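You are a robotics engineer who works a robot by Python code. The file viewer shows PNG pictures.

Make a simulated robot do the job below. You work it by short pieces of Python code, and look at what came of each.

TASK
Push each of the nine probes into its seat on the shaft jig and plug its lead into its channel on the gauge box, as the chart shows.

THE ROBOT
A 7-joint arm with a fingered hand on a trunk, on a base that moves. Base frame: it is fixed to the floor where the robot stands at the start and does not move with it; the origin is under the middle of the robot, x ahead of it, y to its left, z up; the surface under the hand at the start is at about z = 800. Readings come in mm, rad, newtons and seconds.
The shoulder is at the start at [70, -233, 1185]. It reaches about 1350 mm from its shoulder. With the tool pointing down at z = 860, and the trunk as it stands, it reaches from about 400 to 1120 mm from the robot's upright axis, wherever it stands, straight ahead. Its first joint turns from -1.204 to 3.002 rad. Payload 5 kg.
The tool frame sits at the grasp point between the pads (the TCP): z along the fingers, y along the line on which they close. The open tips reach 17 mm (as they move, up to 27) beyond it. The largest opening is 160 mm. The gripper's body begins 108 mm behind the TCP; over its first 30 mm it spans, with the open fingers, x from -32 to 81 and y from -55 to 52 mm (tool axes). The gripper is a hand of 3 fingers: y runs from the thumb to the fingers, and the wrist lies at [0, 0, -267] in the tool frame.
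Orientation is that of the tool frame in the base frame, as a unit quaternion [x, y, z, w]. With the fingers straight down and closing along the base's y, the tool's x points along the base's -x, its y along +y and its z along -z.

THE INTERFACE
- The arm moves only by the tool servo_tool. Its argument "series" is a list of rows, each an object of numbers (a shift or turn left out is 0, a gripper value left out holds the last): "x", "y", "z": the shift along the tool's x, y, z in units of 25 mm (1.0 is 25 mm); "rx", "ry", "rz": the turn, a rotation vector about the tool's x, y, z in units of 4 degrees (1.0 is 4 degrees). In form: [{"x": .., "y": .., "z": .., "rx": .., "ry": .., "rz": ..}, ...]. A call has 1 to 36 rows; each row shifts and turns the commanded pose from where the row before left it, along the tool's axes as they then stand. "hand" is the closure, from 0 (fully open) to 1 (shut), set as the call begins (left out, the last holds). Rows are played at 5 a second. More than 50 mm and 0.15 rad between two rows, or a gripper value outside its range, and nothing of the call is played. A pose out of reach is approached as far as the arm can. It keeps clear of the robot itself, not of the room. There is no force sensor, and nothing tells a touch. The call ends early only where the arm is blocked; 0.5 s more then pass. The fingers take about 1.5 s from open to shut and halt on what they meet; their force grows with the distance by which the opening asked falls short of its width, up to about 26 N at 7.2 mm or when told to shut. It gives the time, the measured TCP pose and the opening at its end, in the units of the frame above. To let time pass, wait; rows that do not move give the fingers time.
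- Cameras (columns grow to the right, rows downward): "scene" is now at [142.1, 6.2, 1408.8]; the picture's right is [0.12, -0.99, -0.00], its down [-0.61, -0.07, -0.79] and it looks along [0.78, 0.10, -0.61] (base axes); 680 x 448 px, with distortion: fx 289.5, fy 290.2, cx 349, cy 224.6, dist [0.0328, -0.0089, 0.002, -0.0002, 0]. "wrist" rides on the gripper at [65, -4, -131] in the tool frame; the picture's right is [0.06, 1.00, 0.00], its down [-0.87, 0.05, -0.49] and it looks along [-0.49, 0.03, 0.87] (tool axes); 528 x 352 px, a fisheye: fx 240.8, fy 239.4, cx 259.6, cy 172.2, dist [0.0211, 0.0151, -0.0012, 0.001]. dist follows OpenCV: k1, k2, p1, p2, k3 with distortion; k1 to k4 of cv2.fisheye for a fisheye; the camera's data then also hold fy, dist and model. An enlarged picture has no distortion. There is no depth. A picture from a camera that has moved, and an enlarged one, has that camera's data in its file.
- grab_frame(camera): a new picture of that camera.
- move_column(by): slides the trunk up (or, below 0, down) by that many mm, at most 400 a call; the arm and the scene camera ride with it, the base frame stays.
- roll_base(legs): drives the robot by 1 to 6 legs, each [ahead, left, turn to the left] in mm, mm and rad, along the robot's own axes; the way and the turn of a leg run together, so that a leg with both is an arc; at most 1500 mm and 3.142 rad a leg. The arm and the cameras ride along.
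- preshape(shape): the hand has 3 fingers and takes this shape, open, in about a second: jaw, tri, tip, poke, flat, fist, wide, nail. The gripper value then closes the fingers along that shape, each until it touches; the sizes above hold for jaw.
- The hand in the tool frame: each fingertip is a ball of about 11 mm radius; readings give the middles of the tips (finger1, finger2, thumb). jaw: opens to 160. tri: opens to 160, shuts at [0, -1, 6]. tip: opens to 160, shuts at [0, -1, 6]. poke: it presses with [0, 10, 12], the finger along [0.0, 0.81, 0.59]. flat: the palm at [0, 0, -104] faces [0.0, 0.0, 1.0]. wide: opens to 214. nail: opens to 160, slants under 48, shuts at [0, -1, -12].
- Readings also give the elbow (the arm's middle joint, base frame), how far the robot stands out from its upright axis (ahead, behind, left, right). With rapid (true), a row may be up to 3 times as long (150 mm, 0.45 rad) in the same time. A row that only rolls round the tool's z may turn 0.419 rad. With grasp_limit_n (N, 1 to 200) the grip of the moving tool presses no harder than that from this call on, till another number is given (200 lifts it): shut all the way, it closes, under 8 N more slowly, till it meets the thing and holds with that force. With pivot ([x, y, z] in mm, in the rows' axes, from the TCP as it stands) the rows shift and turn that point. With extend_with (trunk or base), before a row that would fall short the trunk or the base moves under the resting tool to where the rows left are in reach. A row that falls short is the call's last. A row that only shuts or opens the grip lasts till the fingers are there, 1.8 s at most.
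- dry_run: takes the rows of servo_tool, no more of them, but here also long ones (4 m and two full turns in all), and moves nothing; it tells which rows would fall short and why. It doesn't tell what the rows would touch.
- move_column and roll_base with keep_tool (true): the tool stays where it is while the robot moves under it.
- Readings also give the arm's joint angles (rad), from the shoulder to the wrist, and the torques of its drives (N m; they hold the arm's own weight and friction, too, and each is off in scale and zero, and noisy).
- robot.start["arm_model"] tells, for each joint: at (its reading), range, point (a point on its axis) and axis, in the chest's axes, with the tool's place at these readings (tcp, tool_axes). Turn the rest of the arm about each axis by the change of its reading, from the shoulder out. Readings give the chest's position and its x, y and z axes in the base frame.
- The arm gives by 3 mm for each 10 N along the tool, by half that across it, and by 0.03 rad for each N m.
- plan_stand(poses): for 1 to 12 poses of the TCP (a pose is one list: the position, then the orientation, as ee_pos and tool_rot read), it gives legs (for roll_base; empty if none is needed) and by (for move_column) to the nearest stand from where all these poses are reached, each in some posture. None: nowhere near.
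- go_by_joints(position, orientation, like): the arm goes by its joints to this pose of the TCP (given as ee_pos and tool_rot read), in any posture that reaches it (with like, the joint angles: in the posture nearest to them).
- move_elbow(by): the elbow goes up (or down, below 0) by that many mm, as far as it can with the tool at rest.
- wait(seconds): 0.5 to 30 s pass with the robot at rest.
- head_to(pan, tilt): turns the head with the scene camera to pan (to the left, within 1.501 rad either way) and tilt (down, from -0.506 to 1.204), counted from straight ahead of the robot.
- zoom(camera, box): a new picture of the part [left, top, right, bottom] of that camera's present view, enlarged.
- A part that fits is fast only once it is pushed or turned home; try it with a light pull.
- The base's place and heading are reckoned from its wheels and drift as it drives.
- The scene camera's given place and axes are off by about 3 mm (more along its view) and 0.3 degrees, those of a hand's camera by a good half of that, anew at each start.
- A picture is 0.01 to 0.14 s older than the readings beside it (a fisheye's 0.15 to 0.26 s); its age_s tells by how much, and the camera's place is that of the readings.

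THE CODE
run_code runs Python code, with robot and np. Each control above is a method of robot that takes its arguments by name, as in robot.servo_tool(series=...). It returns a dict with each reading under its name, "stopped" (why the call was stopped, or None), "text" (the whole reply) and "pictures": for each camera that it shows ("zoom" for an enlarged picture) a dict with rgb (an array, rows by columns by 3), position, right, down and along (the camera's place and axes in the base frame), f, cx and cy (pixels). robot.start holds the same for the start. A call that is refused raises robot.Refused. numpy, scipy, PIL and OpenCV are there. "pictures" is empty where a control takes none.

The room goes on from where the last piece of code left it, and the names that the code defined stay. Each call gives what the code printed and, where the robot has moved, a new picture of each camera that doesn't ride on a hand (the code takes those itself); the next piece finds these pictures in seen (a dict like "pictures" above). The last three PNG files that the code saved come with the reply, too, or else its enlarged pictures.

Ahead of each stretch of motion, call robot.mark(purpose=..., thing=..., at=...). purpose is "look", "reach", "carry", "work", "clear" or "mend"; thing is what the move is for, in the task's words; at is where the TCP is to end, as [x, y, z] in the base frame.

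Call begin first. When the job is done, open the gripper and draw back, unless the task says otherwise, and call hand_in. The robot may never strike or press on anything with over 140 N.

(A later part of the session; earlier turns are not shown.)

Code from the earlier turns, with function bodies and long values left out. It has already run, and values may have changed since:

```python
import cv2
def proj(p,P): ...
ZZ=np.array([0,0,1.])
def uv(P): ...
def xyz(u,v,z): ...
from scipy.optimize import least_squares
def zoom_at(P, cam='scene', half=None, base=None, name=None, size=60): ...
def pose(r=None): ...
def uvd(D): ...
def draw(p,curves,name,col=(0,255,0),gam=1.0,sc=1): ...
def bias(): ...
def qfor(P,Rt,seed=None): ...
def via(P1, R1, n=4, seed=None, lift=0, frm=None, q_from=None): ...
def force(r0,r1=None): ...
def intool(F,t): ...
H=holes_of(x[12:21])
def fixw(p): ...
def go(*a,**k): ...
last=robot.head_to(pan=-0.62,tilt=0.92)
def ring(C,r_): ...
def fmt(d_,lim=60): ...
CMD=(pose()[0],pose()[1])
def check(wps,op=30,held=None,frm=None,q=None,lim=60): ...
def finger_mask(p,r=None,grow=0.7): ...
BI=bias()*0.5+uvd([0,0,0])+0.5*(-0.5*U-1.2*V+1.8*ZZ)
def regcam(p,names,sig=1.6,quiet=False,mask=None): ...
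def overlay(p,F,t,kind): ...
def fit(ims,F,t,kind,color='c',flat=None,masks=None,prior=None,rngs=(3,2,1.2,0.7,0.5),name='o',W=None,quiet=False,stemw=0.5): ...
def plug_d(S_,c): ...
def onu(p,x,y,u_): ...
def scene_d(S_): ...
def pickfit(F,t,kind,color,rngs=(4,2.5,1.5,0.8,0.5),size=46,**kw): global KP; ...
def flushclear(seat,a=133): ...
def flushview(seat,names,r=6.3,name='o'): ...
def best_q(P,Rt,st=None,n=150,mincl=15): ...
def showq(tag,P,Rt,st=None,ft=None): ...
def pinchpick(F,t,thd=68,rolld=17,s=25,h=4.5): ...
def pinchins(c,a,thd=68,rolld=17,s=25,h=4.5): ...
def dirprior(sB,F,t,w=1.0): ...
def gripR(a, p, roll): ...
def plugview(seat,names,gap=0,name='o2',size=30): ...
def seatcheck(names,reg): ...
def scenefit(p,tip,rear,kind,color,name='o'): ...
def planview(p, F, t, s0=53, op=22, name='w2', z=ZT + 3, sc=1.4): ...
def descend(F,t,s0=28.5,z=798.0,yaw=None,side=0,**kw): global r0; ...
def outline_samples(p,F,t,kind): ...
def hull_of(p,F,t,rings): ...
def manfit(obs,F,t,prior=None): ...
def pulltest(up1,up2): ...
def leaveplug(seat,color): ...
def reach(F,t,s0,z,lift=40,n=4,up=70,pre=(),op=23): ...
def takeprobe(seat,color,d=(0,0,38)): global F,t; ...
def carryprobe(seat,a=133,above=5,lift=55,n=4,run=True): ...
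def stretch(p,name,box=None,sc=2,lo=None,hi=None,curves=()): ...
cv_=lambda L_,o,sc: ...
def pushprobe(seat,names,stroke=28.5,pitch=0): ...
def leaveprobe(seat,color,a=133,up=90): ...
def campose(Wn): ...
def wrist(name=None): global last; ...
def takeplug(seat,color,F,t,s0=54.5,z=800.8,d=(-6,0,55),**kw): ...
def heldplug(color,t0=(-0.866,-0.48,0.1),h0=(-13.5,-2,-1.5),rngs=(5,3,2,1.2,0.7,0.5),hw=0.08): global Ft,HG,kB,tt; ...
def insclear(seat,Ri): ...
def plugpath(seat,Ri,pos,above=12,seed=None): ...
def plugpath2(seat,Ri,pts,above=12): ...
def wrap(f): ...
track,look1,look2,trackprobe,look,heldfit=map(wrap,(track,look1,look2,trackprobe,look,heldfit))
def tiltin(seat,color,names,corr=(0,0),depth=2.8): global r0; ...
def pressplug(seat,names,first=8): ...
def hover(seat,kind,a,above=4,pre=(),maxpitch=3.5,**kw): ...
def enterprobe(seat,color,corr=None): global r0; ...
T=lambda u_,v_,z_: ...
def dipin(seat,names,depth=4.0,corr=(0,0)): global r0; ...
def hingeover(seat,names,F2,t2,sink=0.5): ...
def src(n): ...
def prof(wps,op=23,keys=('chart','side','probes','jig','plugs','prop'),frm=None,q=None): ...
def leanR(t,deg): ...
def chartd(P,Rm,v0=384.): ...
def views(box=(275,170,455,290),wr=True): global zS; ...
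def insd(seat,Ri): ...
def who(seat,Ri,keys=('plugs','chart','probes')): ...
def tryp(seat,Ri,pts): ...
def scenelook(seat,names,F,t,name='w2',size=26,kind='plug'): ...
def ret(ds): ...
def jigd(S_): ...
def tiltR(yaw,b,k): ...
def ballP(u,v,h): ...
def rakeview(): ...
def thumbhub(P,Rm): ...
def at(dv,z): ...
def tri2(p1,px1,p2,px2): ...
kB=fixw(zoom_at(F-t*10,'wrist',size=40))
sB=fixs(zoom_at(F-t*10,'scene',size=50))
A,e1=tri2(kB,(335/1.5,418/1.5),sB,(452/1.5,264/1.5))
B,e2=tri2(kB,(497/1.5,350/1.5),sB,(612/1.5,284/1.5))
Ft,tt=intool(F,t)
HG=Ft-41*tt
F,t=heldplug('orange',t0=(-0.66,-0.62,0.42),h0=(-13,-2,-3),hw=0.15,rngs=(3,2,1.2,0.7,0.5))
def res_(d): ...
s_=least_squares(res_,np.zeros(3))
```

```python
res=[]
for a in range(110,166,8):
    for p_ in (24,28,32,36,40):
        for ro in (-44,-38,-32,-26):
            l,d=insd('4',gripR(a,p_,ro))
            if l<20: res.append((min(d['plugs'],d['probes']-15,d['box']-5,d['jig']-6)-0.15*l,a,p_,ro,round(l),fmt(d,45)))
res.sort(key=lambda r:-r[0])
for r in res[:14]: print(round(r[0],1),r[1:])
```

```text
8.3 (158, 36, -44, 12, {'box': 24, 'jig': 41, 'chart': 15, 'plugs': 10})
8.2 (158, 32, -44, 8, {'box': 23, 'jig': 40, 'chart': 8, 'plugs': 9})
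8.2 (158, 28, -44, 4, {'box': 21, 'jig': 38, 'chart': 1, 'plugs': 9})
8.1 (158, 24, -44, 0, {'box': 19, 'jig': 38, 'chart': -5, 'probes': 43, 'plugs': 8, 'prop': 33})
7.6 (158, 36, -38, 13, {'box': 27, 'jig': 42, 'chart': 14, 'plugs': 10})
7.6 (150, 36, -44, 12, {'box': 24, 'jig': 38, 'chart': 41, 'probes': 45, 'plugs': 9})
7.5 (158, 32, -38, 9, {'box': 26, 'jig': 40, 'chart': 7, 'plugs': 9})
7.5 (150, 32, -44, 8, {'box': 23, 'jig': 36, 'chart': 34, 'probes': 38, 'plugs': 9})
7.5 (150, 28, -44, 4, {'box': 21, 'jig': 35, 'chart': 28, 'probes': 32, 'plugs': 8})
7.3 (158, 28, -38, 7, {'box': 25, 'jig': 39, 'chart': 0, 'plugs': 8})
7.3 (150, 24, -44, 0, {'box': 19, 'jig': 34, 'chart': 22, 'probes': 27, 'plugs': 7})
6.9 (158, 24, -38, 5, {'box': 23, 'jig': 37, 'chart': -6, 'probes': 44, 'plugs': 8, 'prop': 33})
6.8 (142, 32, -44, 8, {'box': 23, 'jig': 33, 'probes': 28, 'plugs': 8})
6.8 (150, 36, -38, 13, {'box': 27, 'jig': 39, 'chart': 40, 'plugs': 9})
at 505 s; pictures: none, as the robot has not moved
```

```python
Ri=gripR(145,30,-42);print(insd('4',Ri))
P3=xyz(505,370,1120);R3=gripR(135,35,-35)
qb,e=qfor(P3,R3,[0.5,1.6,-1.3,2.2,0.0,-0.3,2.3]);print(qb,e)
w_,qb=via(P3,R3,n=5,seed=qb)
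pts=[(320,255,895),(410,255,940),(480,275,990),(510,315,1055),(505,370,1120)]
wps=[(xyz(*p_),b_) for p_,(a,b_) in zip(pts,w_)]
P1=H['4']+ZZ*30-Ri@(Ft+tt*11)-BI
wps+=[(xyz(*p_[:3]),gripR(*p_[3:])) for p_ in [(470,430,1220,135,28,-33),(360,475,1290,138,20,-32),(210,475,1270,142,18,-32),(215,490,1150,143,22,-36),(255,530,1040,145,28,-40)]]+[(P1+ZZ*30,Ri),(P1,Ri)]
for a,b_ in wps: print(uv(a),uvd(b_[:,2]*100),uvd(b_[:,0]*100))
check(wps,op=2,lim=70)
go(wps,dry=True,wmax=0.148);
```

```text
(np.float64(6.1744465665155825), {'table': np.float64(81.78807150577074), 'wall': np.float64(145.8307681314625), 'side': np.float64(459.53236525698577), 'box': np.float64(23.277767829001554), 'jig': np.float64(33.71646346278331), 'chart': np.float64(47.827832270807534), 'black': np.float64(317.8356501803927), 'probes': np.float64(28.35395724062819), 'plugs': np.float64(7.6417096129775395), 'prop': np.float64(83.43309325331114)})
[ 0.5  1.9 -1.3  2.2  0.2  0.1  2.2] 0.00027093313142500055
[320. 255. 895.] [-19.2   0.9 -98.1] [ 77.5 -61.2 -15.7]
[410. 255. 940.] [-36.6   8.1 -92.7] [ 10.6 -98.6 -12.8]
[480. 275. 990.] [-48.5  23.9 -84.1] [-53.5 -84.2   6.9]
[ 510.  315. 1055.] [-54.7  42.4 -72.2] [-82.2 -43.6  36.7]
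[ 505.  370. 1120.] [-57.9  57.9 -57.4] [-73.8  -7.3  67.1]
[ 470.  430. 1220.] [-62.4  62.4 -46.9] [-66.4 -10.7  74.1]
[ 360.  475. 1290.] [-69.8  62.9 -34.2] [-57.  -20.   79.7]
[ 210.  475. 1270.] [-74.9  58.6 -30.9] [-53.3 -25.6  80.7]
[ 215.  490. 1150.] [-74.   55.8 -37.5] [-59.6 -28.7  75. ]
[ 255.  530. 1040.] [-72.3  50.6 -46.9] [-66.3 -32.   67.6]
[280.3 557.3 976.2] [-70.9  49.7 -50. ] [-68.8 -33.5  64.4]
[280.3 557.3 946.2] [-70.9  49.7 -50. ] [-68.8 -33.5  64.4]
rows 45 hand {'table': 60, 'box': 64, 'jig': 45, 'chart': 65, 'probes': 53, 'plugs': 35} arm {'side': 43, 'chart': 65, 'prop': 104} joint margin 0.26 q end [0.88, 1.21, -1.62, 1.71, 0.08, 0.1, 1.99] elbow [ 767.  135. 1392.]
dry 22 every row is in reach
fingertips at the last pose, as now bent (base frame): [[1055.0, 203.0, 966.0], [1069.0, 183.0, 948.0], [1049.0, 193.0, 948.0]]
at 505 s; pictures: scene
```

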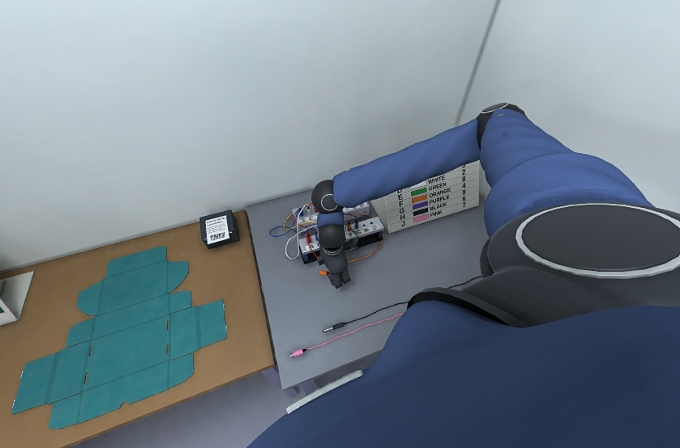

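```python
WO=wps
go(WO[:5],hold=0,wmax=0.148);print(uv(last['elbow']),last['fingertips'])
w=views(box=(280,130,460,280))
```

```text
t 510.7 rows 26 tcp [ 507.   370.4 1119.6] err [ 2.   0.4 -0.4] rot err deg [0.  0.1 0.2] open 0.0 q [0.96, 1.855, -1.672, 2.162, 0.012, 0.11, 2.169] chest z 1535.5
[ 871.7 -127.  1601.8] [[15.4, 5.4, -10.3], [-14.0, 5.7, -13.0], [0.0, -8.9, -13.3]]
at 511 s; pictures: scene, z.png, w.png
```

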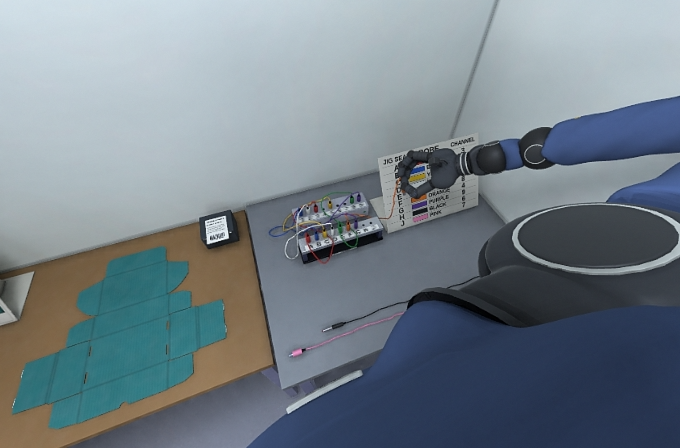

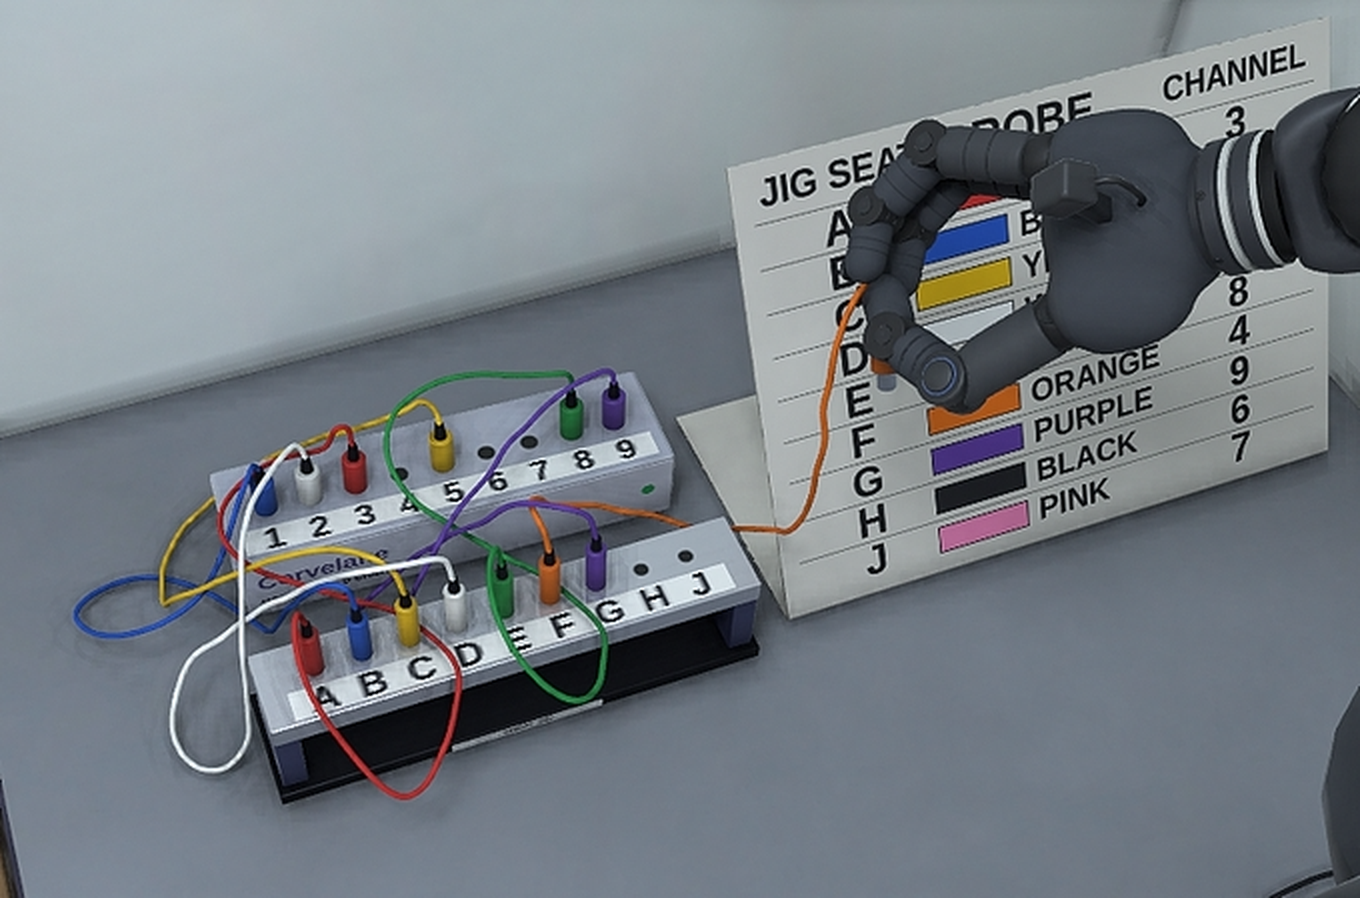

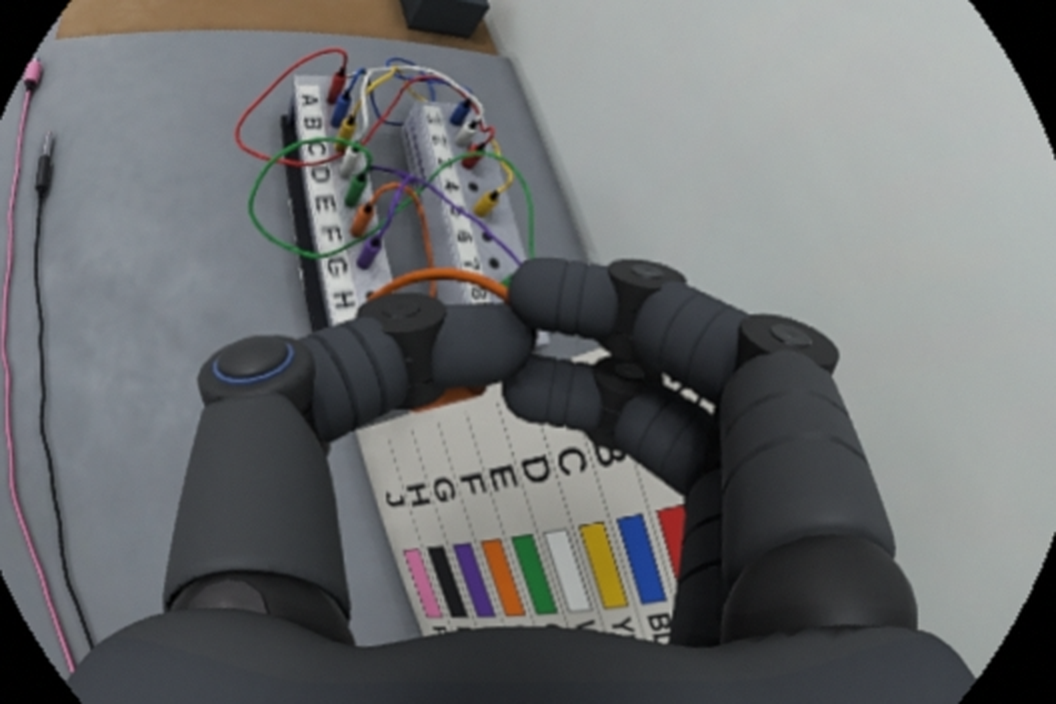

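```python
wps=[(xyz(*p_[:3]),gripR(*p_[3:])) for p_ in [(500,445,1160,135,33,-35),(455,495,1230,135,28,-33),(350,490,1290,138,20,-32)]]+WO[7:]
check(wps,op=2,lim=70)
txt=go(wps,dry=True,wmax=0.148)
if 'every row' in txt:
    go(wps,hold=2,wmax=0.148);print(last['fingertips'])
    w=views()
```

```text
rows 21 hand {'box': 64, 'jig': 64, 'chart': 65, 'probes': 53, 'plugs': 35} arm {'side': 43, 'chart': 65, 'prop': 105} joint margin 0.26 q end [0.91, 1.21, -1.65, 1.71, 0.09, 0.1, 2.0] elbow [ 766.  138. 1395.]
dry 21 every row is in reach
fingertips at the last pose, as now bent (base frame): [[1055.0, 205.0, 964.0], [1068.0, 184.0, 947.0], [1049.0, 193.0, 948.0]]
t 515.4 rows 23 tcp [281.8 558.1 946.2] err [1.5 0.8 0. ] rot err deg [ 0.2 -0.3  0.1] open 0.0 q [0.922, 1.223, -1.649, 1.723, 0.086, 0.087, 1.988] chest z 1534.2
[[15.8, 6.4, -11.2], [-14.0, 5.7, -13.0], [-0.2, -8.7, -12.2]]
at 516 s; pictures: scene, z.png, w.png
```

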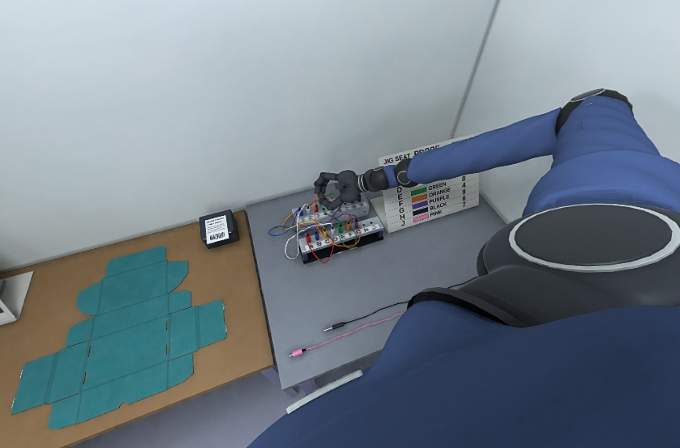

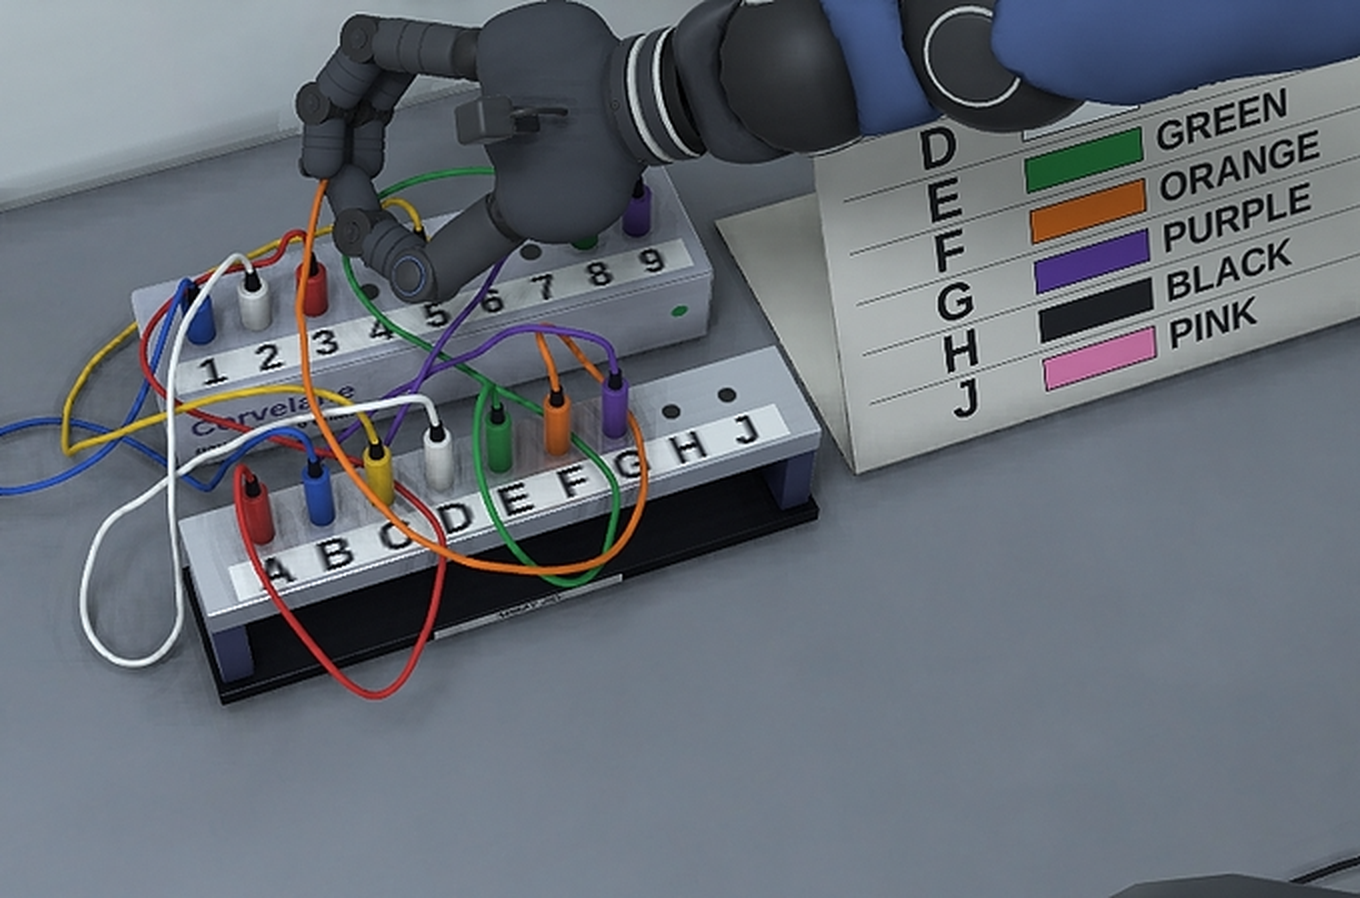

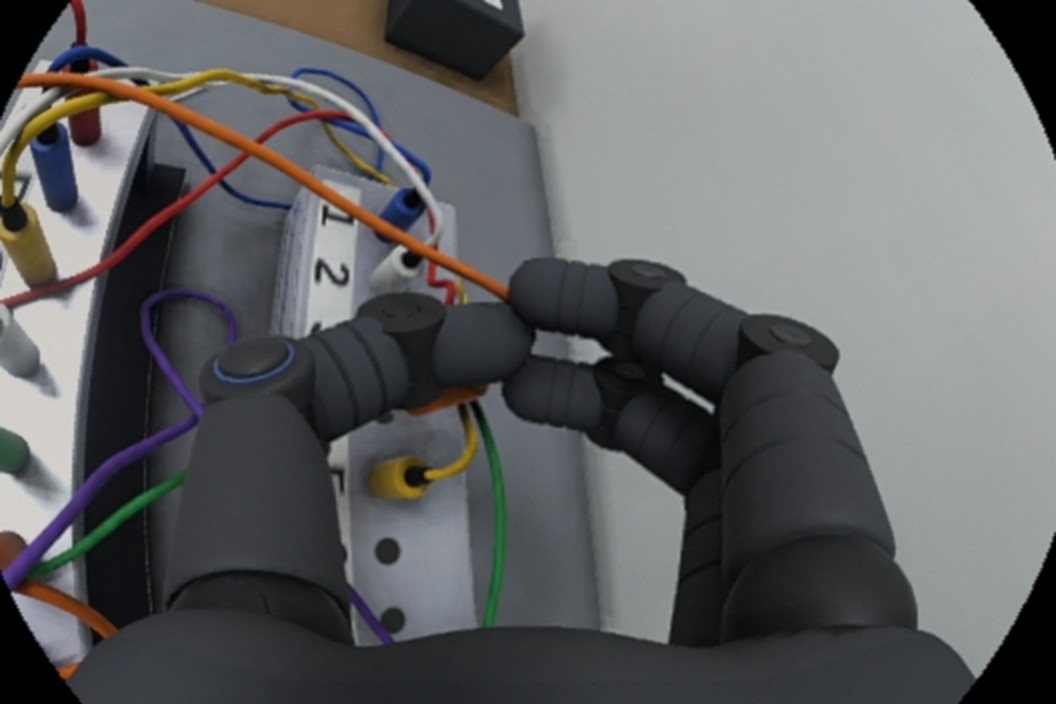

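```python
F,t=heldplug('orange',t0=tt,h0=HG,hw=0.15,rngs=(3,2,1.2,0.7,0.5))
F,t,_=track('4',['6','7'],name='w2',size=36)
s=scenelook('4',['7','H','J'],F,t,name='z',size=55)
```

```text
fit F [297.6 553.6 896.7] t [0.115, -0.143, -0.983] yaw -51.3 n [37] ball [0] rms 0.12
in tool: F [-40.1 -30.6  11.1] t [-0.661, -0.672, 0.334] roll -45.5 tilt 19.5 dist [('13.9', 's 69.3'), ('10.5', 's 49.7'), ('15.0', 's 48.9')]
hinge [-13.   -3.1  -2.6]
  reg ['6', '7'] shift [-0.3  2.8 -1.6] max res 0.6
tip-hole [ 2.1  1.  27.1] lean [ 6.6 -8.2] hinge-hole [-3.8  8.4 78.2]
no holes
at 516 s; pictures: o.png, w2.png, z.png
```

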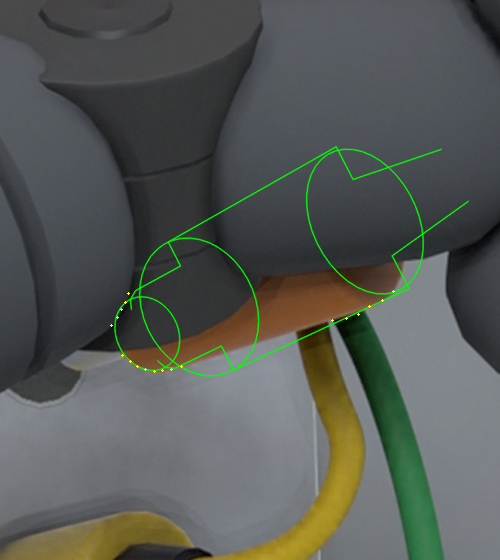

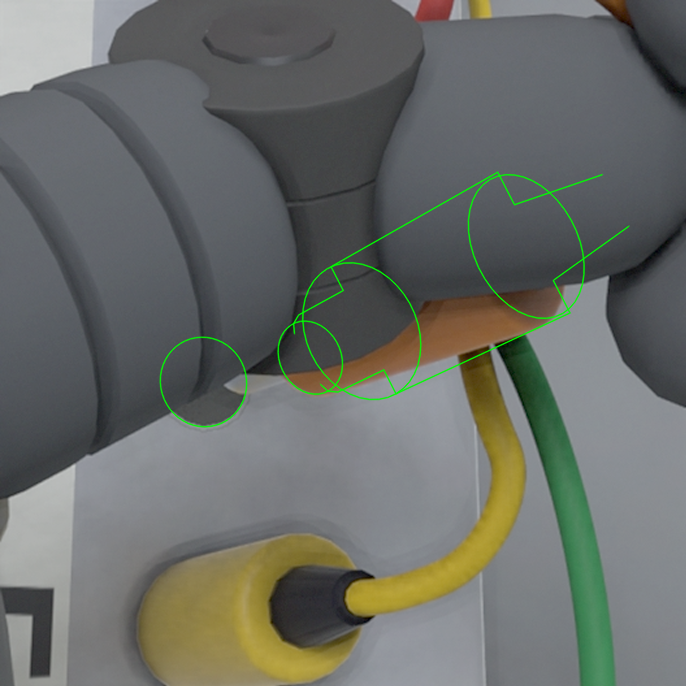

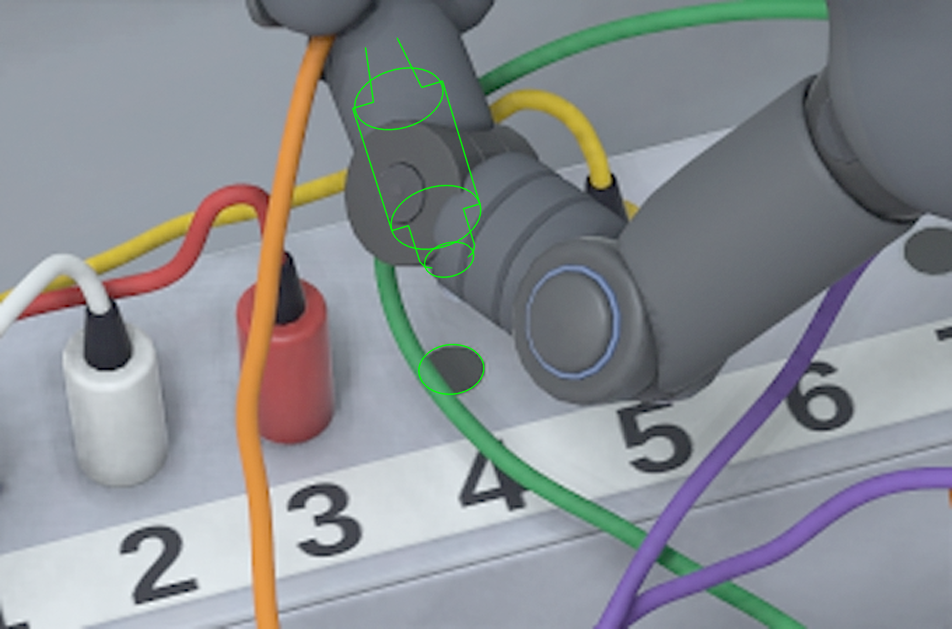

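```python
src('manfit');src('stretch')
P,Rm=pose();Wn=wrist()
wide=fixw(zoom_at(np.mean([H[c_] for c_ in '467'],0)+ZZ*5,'wrist',base=Wn,size=75));wide=regcam(wide,['6','7'],mask=finger_mask(wide,grow=4));sh=wide['shift']
kB=fixw(zoom_at(F+t*2,'wrist',base=Wn,size=24));kB['position']=kB['position']+sh
draw(kB,[proj(kB,ring(H['4'],5.8))],'w2',gam=0.55,sc=2)
```

```text
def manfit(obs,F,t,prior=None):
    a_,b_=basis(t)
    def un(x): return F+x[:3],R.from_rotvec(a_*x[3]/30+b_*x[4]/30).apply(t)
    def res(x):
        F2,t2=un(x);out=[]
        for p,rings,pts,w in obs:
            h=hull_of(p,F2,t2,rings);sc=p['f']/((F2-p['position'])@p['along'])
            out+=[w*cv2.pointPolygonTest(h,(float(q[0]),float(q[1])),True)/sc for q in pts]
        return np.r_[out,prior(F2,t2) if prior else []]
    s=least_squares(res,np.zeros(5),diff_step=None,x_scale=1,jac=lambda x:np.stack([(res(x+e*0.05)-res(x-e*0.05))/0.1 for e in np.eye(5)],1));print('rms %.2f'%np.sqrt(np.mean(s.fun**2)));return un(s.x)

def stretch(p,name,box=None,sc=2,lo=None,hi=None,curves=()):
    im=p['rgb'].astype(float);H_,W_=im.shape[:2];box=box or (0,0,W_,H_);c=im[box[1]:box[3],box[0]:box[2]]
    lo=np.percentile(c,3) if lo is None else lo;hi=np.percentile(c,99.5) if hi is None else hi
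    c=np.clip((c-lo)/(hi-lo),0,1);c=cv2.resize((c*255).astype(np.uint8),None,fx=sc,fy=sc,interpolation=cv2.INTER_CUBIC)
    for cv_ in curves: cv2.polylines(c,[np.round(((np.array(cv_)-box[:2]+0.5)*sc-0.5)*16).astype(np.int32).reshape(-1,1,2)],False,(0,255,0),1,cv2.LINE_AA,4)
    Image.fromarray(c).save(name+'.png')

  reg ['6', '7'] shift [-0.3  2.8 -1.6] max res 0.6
at 516 s; pictures: w2.png
```

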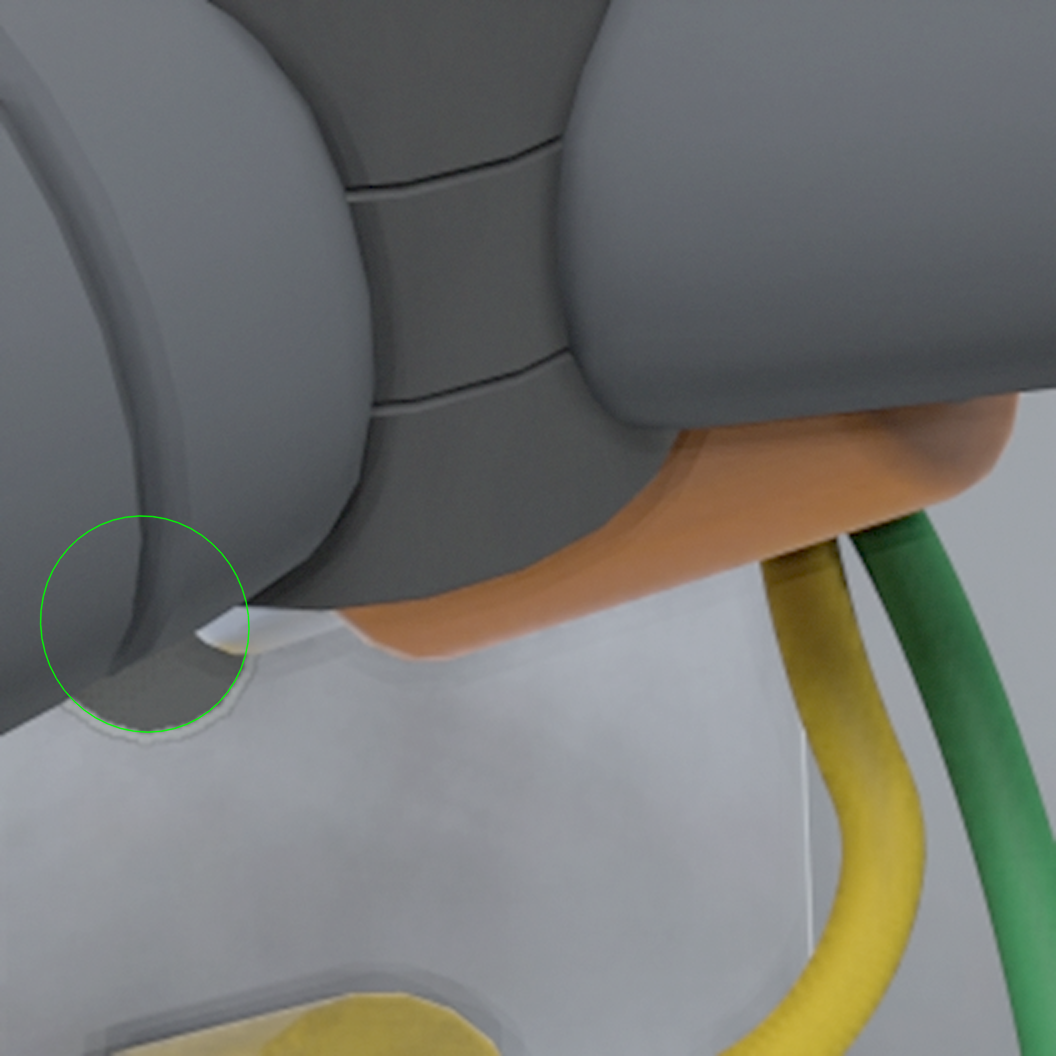

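```python
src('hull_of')
BODYR=[(0,7.0),(1.2,8),(27.5,8),(29,6.8)];TIPR=[(-11,3.3),(-10.3,4.4),(-8.8,5),(0,5)]
pb=np.array([(337,610),(362,636),(395,652),(430,659),(500,642),(600,611),(700,580),(800,548),(900,515),(960,492),(995,465),(1013,425),(1019,398)])/2
pt=np.array([(197,634),(215,648),(238,654),(280,641),(330,626)])/2
def infit(h0,hw=0.15,t0=(-0.55,-0.78,0.3)):
    t0=np.array(t0)/np.linalg.norm(t0);h0=np.array(h0,float);F0=P+sh+Rm@(h0+41*t0)
    F2,t2=manfit([(kB,BODYR,pb,1),(kB,TIPR,pt,1)],F0,Rm@t0,prior=lambda F2,t2:hw*(Rm.T@(F2-41*t2-P-sh)-h0))
    a,b_=intool(F2-sh,t2);print('hinge',(a-41*b_).round(1),'tip-hole',uvd(F2+11*t2-H['4']),'lean',np.degrees(np.arcsin(uvd(t2*100)[:2]/100)).round(1));return F2,t2
for h0 in [(-13,-2,-3),(-10,-2,-6),(-15,-3,0)]: F,t=infit(h0)
F,t=infit((-12,-2,-3));Ft,tt=intool(F-sh,t);HG=Ft-41*tt
draw(kB,overlay(kB,F,t,'plug')+[proj(kB,ring(H['4'],5.8))],'w2',gam=0.55,sc=1.5)
s=scenelook('4',['7','H','J'],F,t,name='z',size=55)
```

```text
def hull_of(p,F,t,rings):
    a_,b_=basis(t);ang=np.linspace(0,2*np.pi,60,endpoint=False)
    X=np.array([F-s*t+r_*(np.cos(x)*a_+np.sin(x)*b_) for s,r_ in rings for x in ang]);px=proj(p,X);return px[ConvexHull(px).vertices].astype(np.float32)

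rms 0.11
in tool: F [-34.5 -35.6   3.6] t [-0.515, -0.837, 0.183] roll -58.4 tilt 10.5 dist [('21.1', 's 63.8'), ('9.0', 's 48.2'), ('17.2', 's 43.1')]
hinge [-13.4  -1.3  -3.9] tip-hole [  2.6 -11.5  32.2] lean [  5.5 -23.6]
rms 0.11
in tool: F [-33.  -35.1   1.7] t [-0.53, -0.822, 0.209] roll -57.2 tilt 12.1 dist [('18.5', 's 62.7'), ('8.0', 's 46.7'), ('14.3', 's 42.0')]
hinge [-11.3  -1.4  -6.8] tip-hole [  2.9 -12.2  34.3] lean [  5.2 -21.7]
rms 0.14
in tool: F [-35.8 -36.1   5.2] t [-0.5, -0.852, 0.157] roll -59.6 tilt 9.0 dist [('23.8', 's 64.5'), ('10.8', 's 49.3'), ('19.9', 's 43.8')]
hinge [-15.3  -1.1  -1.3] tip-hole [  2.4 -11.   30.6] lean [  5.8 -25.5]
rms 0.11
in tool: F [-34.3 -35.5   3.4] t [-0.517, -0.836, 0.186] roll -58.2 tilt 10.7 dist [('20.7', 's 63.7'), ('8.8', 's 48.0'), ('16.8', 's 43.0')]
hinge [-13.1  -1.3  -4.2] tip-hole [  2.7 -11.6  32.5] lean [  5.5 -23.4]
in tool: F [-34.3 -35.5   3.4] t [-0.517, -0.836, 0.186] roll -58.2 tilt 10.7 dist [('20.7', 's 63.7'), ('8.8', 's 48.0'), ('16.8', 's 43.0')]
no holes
at 516 s; pictures: w2.png, z.png
```

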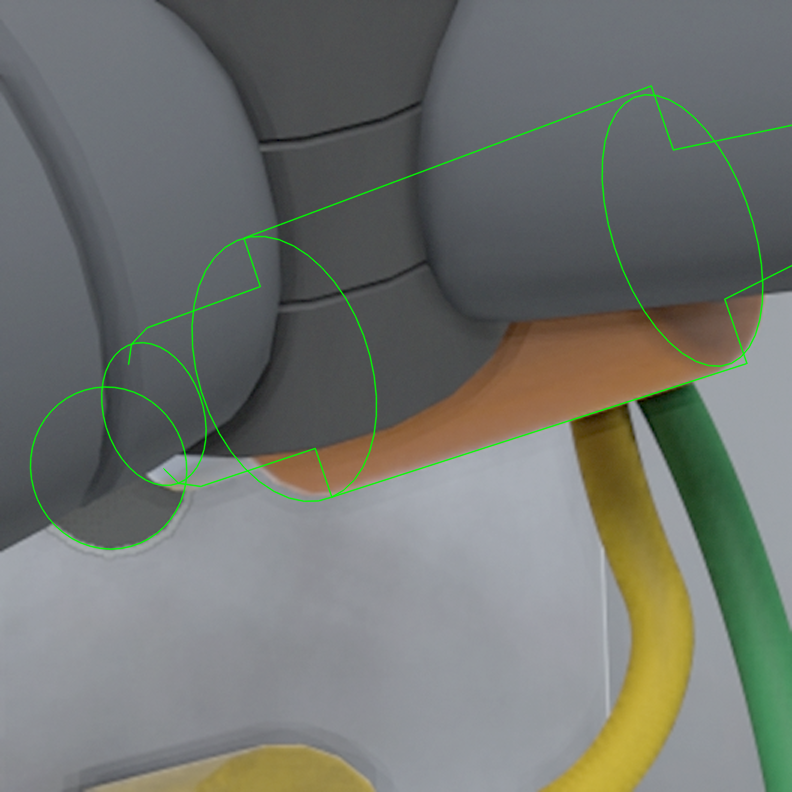

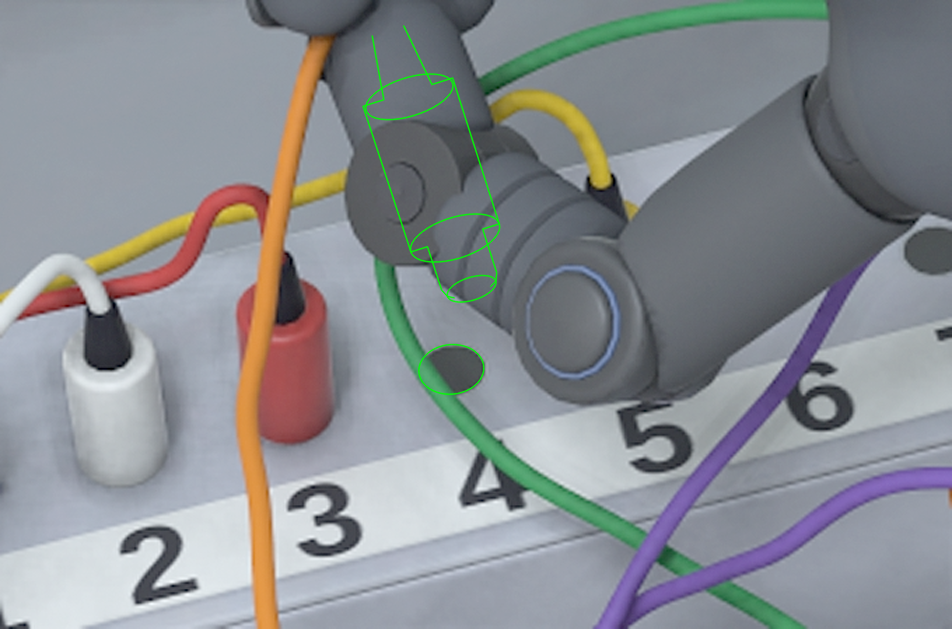

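```python
res=[]
for a in range(126,156,6):
    for p_ in (18,22,26,30):
        for ro in (-54,-50,-46,-42):
            l,d=insd('4',gripR(a,p_,ro))
            if l<22: res.append((min(d['plugs'],d['probes']-12,d['box']-5,d['jig']-6,d['chart']-12)-0.25*l,a,p_,ro,round(l),fmt(d,45)))
res.sort(key=lambda r:-r[0])
for r in res[:14]: print(round(r[0],1),r[1:])
print(insd('4',CMD[1]))
```

```text
3.0 (150, 26, -50, 17, {'box': 15, 'jig': 36, 'chart': 21, 'probes': 29, 'plugs': 7})
2.5 (150, 26, -54, 16, {'box': 13, 'jig': 37, 'chart': 25, 'probes': 29, 'plugs': 7})
2.1 (150, 22, -54, 12, {'box': 10, 'jig': 36, 'chart': 19, 'probes': 25, 'plugs': 9})
1.9 (144, 26, -42, 22, {'box': 20, 'jig': 33, 'chart': 34, 'probes': 19, 'plugs': 7})
1.7 (144, 26, -46, 19, {'box': 18, 'jig': 33, 'chart': 38, 'probes': 19, 'plugs': 8})
1.5 (144, 26, -50, 17, {'box': 15, 'jig': 33, 'chart': 41, 'probes': 18, 'plugs': 7})
1.3 (144, 26, -54, 16, {'box': 13, 'jig': 33, 'probes': 17, 'plugs': 6})
0.6 (150, 26, -46, 19, {'box': 18, 'jig': 35, 'chart': 17, 'probes': 29, 'plugs': 9})
-0.4 (150, 22, -50, 14, {'box': 13, 'jig': 35, 'chart': 15, 'probes': 25, 'plugs': 8})
-1.4 (150, 30, -50, 21, {'box': 17, 'jig': 37, 'chart': 28, 'probes': 34, 'plugs': 4})
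-1.6 (144, 30, -50, 21, {'box': 17, 'jig': 34, 'probes': 25, 'plugs': 4})
-1.9 (150, 18, -54, 8, {'box': 8, 'jig': 31, 'chart': 12, 'probes': 23, 'plugs': 8, 'prop': 45})
-2.0 (150, 30, -54, 20, {'box': 15, 'jig': 38, 'chart': 31, 'probes': 34, 'plugs': 3})
-2.2 (138, 30, -50, 21, {'box': 17, 'jig': 32, 'probes': 18, 'plugs': 3})
(np.float64(24.52471525471883), {'table': np.float64(81.08976399973903), 'wall': np.float64(130.23713394277968), 'side': np.float64(458.9783336080352), 'box': np.float64(21.815271740003027), 'jig': np.float64(34.72712655597257), 'chart': np.float64(36.35714773194999), 'black': np.float64(314.9913883255797), 'probes': np.float64(27.965171904899883), 'plugs': np.float64(6.42714575550011), 'prop': np.float64(82.54091243728092)})
at 516 s; pictures: none, as the robot has not moved
```

```python
robot.mark(purpose='work',thing='push orange plug into channel 4',at=[float(x) for x in H['4']+ZZ*45])
Ri=gripR(147,24,-48);b=bias();print(insd('4',Ri))
P1=H['4']+ZZ*7-Ri@(Ft+tt*11)-sh*np.array([1,1,0.5])-b
go([(P1+ZZ*16,Ri),(P1,Ri)],vmax=8,hold=2);print(last['fingertips'])
def look4(names=('6','7'),seat='4',size=24):
    global P,Rm,sh,kB
    Wn=wrist();P,Rm=pose()
    wide=fixw(zoom_at(np.mean([H[c_] for c_ in list(names)+[seat]],0)+ZZ*5,'wrist',base=Wn,size=75));wide=regcam(wide,list(names),mask=finger_mask(wide,grow=4));sh=wide.get('shift',np.zeros(3))
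    F=P+Rm@Ft+sh;t=Rm@tt
    kB=fixw(zoom_at(F-sh-t*4,'wrist',base=Wn,size=size));kB['position']=kB['position']+sh
    draw(kB,overlay(kB,F,t,'plug')+[proj(kB,ring(H[seat],5.8))],'w2',gam=0.55,sc=2)
    print('tip-hole',uvd(F+t*11-H[seat]),'lean',np.degrees(np.arcsin(uvd(t*100)[:2]/100)).round(1),'hinge-hole',uvd(F-41*t-H[seat]));return F,t
F,t=look4()
s=scenelook('4',['7','H','J'],F,t,name='z',size=55)
```

```text
(np.float64(16.496481147359304), {'table': np.float64(70.42653667909133), 'wall': np.float64(141.60821833324417), 'side': np.float64(443.3930378584166), 'box': np.float64(15.425857046408144), 'jig': np.float64(33.88222054309233), 'chart': np.float64(26.49121823321387), 'black': np.float64(317.2110587619169), 'probes': np.float64(20.831894034374592), 'plugs': np.float64(8.091736804873754), 'prop': np.float64(62.56322441873088)})
t 517.4 rows 7 tcp [279.7 562.4 923. ] err [1.4 2.1 0.7] rot err deg [ 0.1 -0.2  0.1] open 0.0 q [0.853, 1.178, -1.653, 1.628, 0.227, 0.208, 1.862] chest z 1534.2
[[15.8, 6.4, -11.2], [-14.0, 5.7, -13.0], [-0.2, -8.7, -12.2]]
  reg ['6'] shift [-1.   0.1 -0. ] max res 0.0
tip-hole [-0.6 -0.8  7.5] lean [  5.2 -15.3] hinge-hole [-5.4 12.8 57.5]
no holes
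at 517 s; pictures: scene, w2.png, z.png
```

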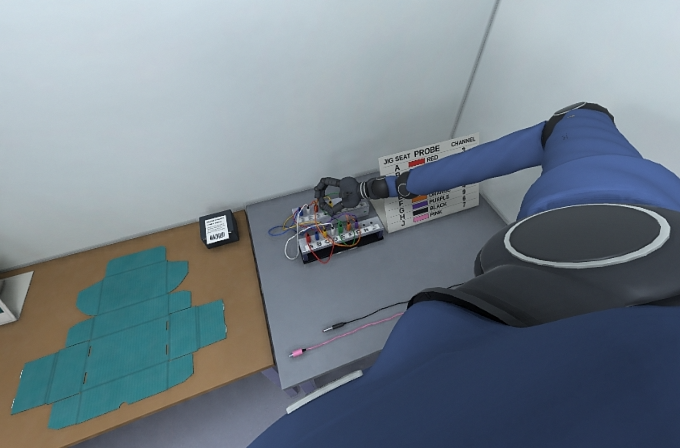

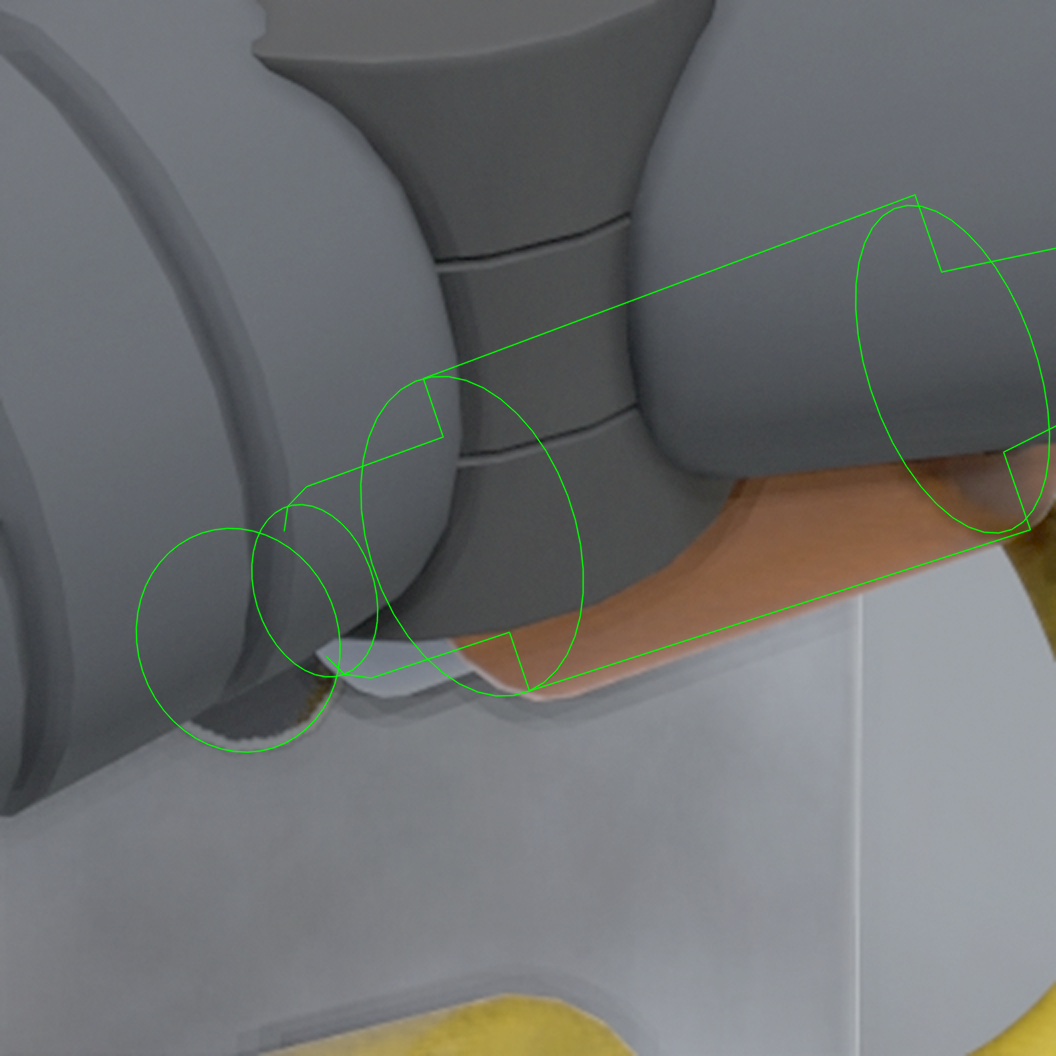

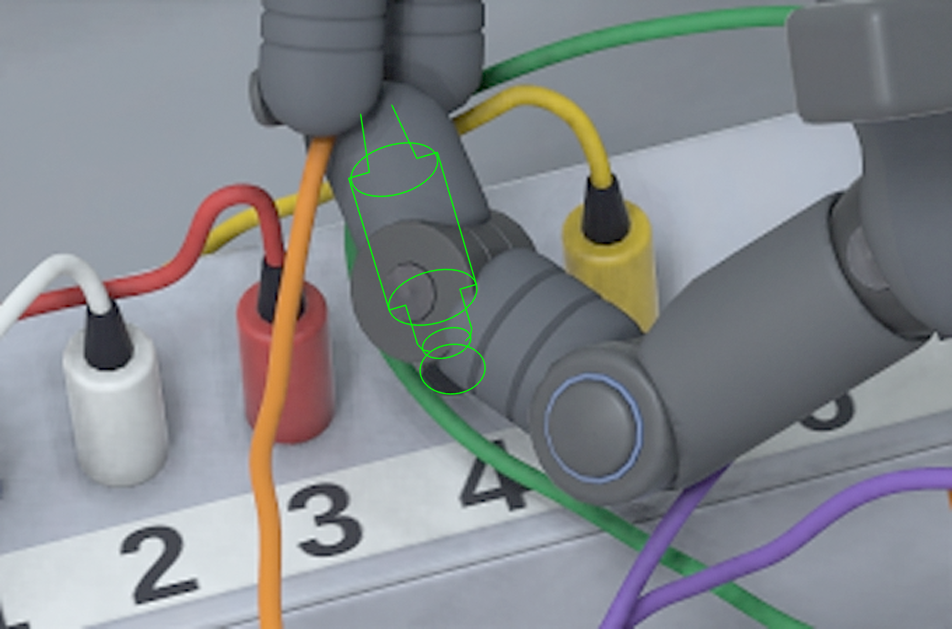

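```python
def regarc(seat,pts,others=('6',)):
    global sh
    pts=np.array(pts,float);sc=kB['f']/np.linalg.norm(H[seat]-kB['position'])
    def res(d):
        p=dict(kB);p['position']=kB['position']+d;h=proj(p,ring(H[seat],5.8)).astype(np.float32)
        return np.r_[[cv2.pointPolygonTest(h,(float(q[0]),float(q[1])),True)/sc for q in pts],d*0.1]
    s=least_squares(res,np.zeros(3),jac=lambda x:np.stack([(res(x+e*0.05)-res(x-e*0.05))/0.1 for e in np.eye(3)],1));print('arc shift',uvd(s.x),s.fun.round(2))
    kB['position']=kB['position']+s.x;sh=sh+s.x
regarc('4',np.array([(190,722),(215,735),(250,741),(285,733),(315,712),(335,682)])/2)
pb=np.array([(447,640),(475,668),(505,690),(540,700),(600,684),(700,650),(800,617),(900,584),(1000,548),(1045,522)])/2
pt=np.array([(316,655),(335,675),(360,692),(390,698),(430,686),(470,673)])/2
for h0 in [(-15,-3,0),(-10,-2,-6),(-13,-2,-3)]: F,t=infit(h0)
Ft,tt=intool(F-sh,t);HG=Ft-41*tt
draw(kB,overlay(kB,F,t,'plug')+[proj(kB,ring(H['4'],5.8))],'w2',gam=0.55,sc=1.5)
```

```text
arc shift [ 0.5 -0.1 -0.2] [-0.  -0.   0.   0.   0.  -0.   0.  -0.1 -0. ]
rms 0.16
in tool: F [-37.6 -34.8   6.6] t [-0.545, -0.816, 0.195] roll -56.2 tilt 11.2 dist [('22.1', 's 66.2'), ('10.5', 's 49.7'), ('19.5', 's 45.3')]
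hinge [-15.3  -1.3  -1.4] tip-hole [-0.3  3.2  4.5] lean [  6.  -13.4]
rms 0.12
in tool: F [-34.2 -33.7   2.4] t [-0.564, -0.794, 0.228] roll -54.6 tilt 13.2 dist [('17.5', 's 63.1'), ('8.1', 's 46.2'), ('14.2', 's 42.3')]
hinge [-11.1  -1.2  -7. ] tip-hole [0.8 0.7 8.9] lean [  5.4 -10.9]
rms 0.13
in tool: F [-36.1 -34.3   4.7] t [-0.553, -0.807, 0.209] roll -55.6 tilt 12.1 dist [('20.0', 's 64.9'), ('8.9', 's 48.2'), ('17.1', 's 44.0')]
hinge [-13.5  -1.2  -3.9] tip-hole [0.2 2.1 6.4] lean [  5.7 -12.3]
in tool: F [-36.1 -34.3   4.7] t [-0.553, -0.807, 0.209] roll -55.6 tilt 12.1 dist [('20.0', 's 64.9'), ('8.9', 's 48.2'), ('17.1', 's 44.0')]
at 517 s; pictures: w2.png
```

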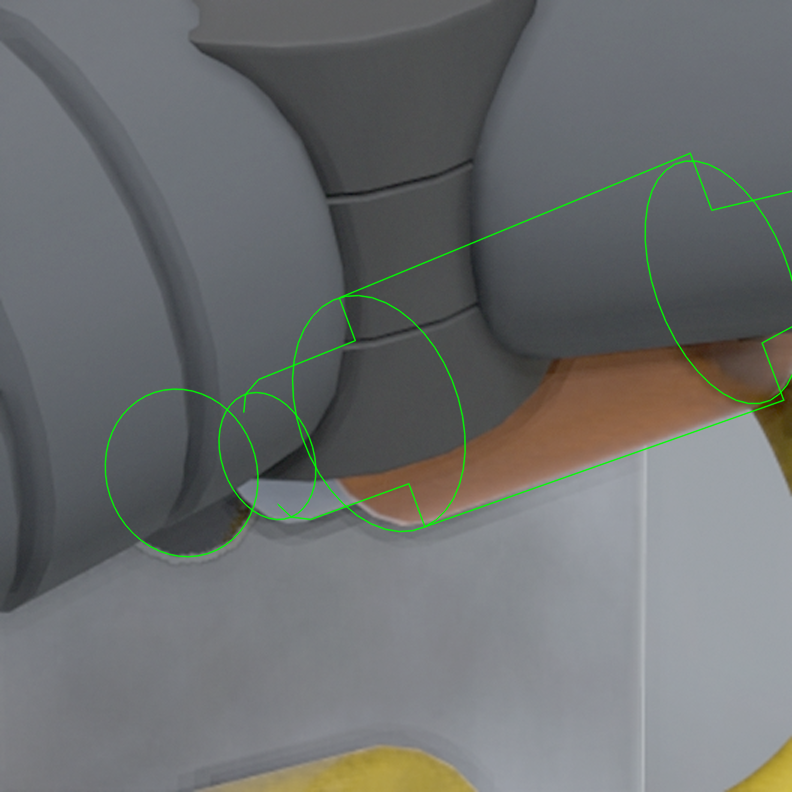

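```python
tip=F+t*11-H['4'];D=-tip*np.array([1,1,0]);r0=last;P0,R0=CMD
go([(P0+D-ZZ*2,R0),(P0+D-ZZ*(tip[2]+3.5),R0)],vmax=4,hold=1);print(force(r0),last['fingertips'])
F,t=look4()
s=scenelook('4',['7','H','J'],F,t,name='z',size=55)
```

```text
t 519.1 rows 6 tcp [279.3 559.6 913.5] err [1.2 1.3 1.1] rot err deg [ 0.1 -0.2  0.1] open 0.0 q [0.841, 1.168, -1.651, 1.614, 0.237, 0.211, 1.857] chest z 1534.3
[-1.1  1.3  4.2] [[15.8, 6.4, -11.2], [-14.0, 5.7, -13.0], [-0.5, -7.7, -13.1]]
  reg ['6'] shift [ 0.3 -0.   0. ] max res 0.0
tip-hole [-0.6  0.8 -3.1] lean [  5.8 -12.3] hinge-hole [-5.8 11.8 47.4]
no holes
at 519 s; pictures: scene, w2.png, z.png
```

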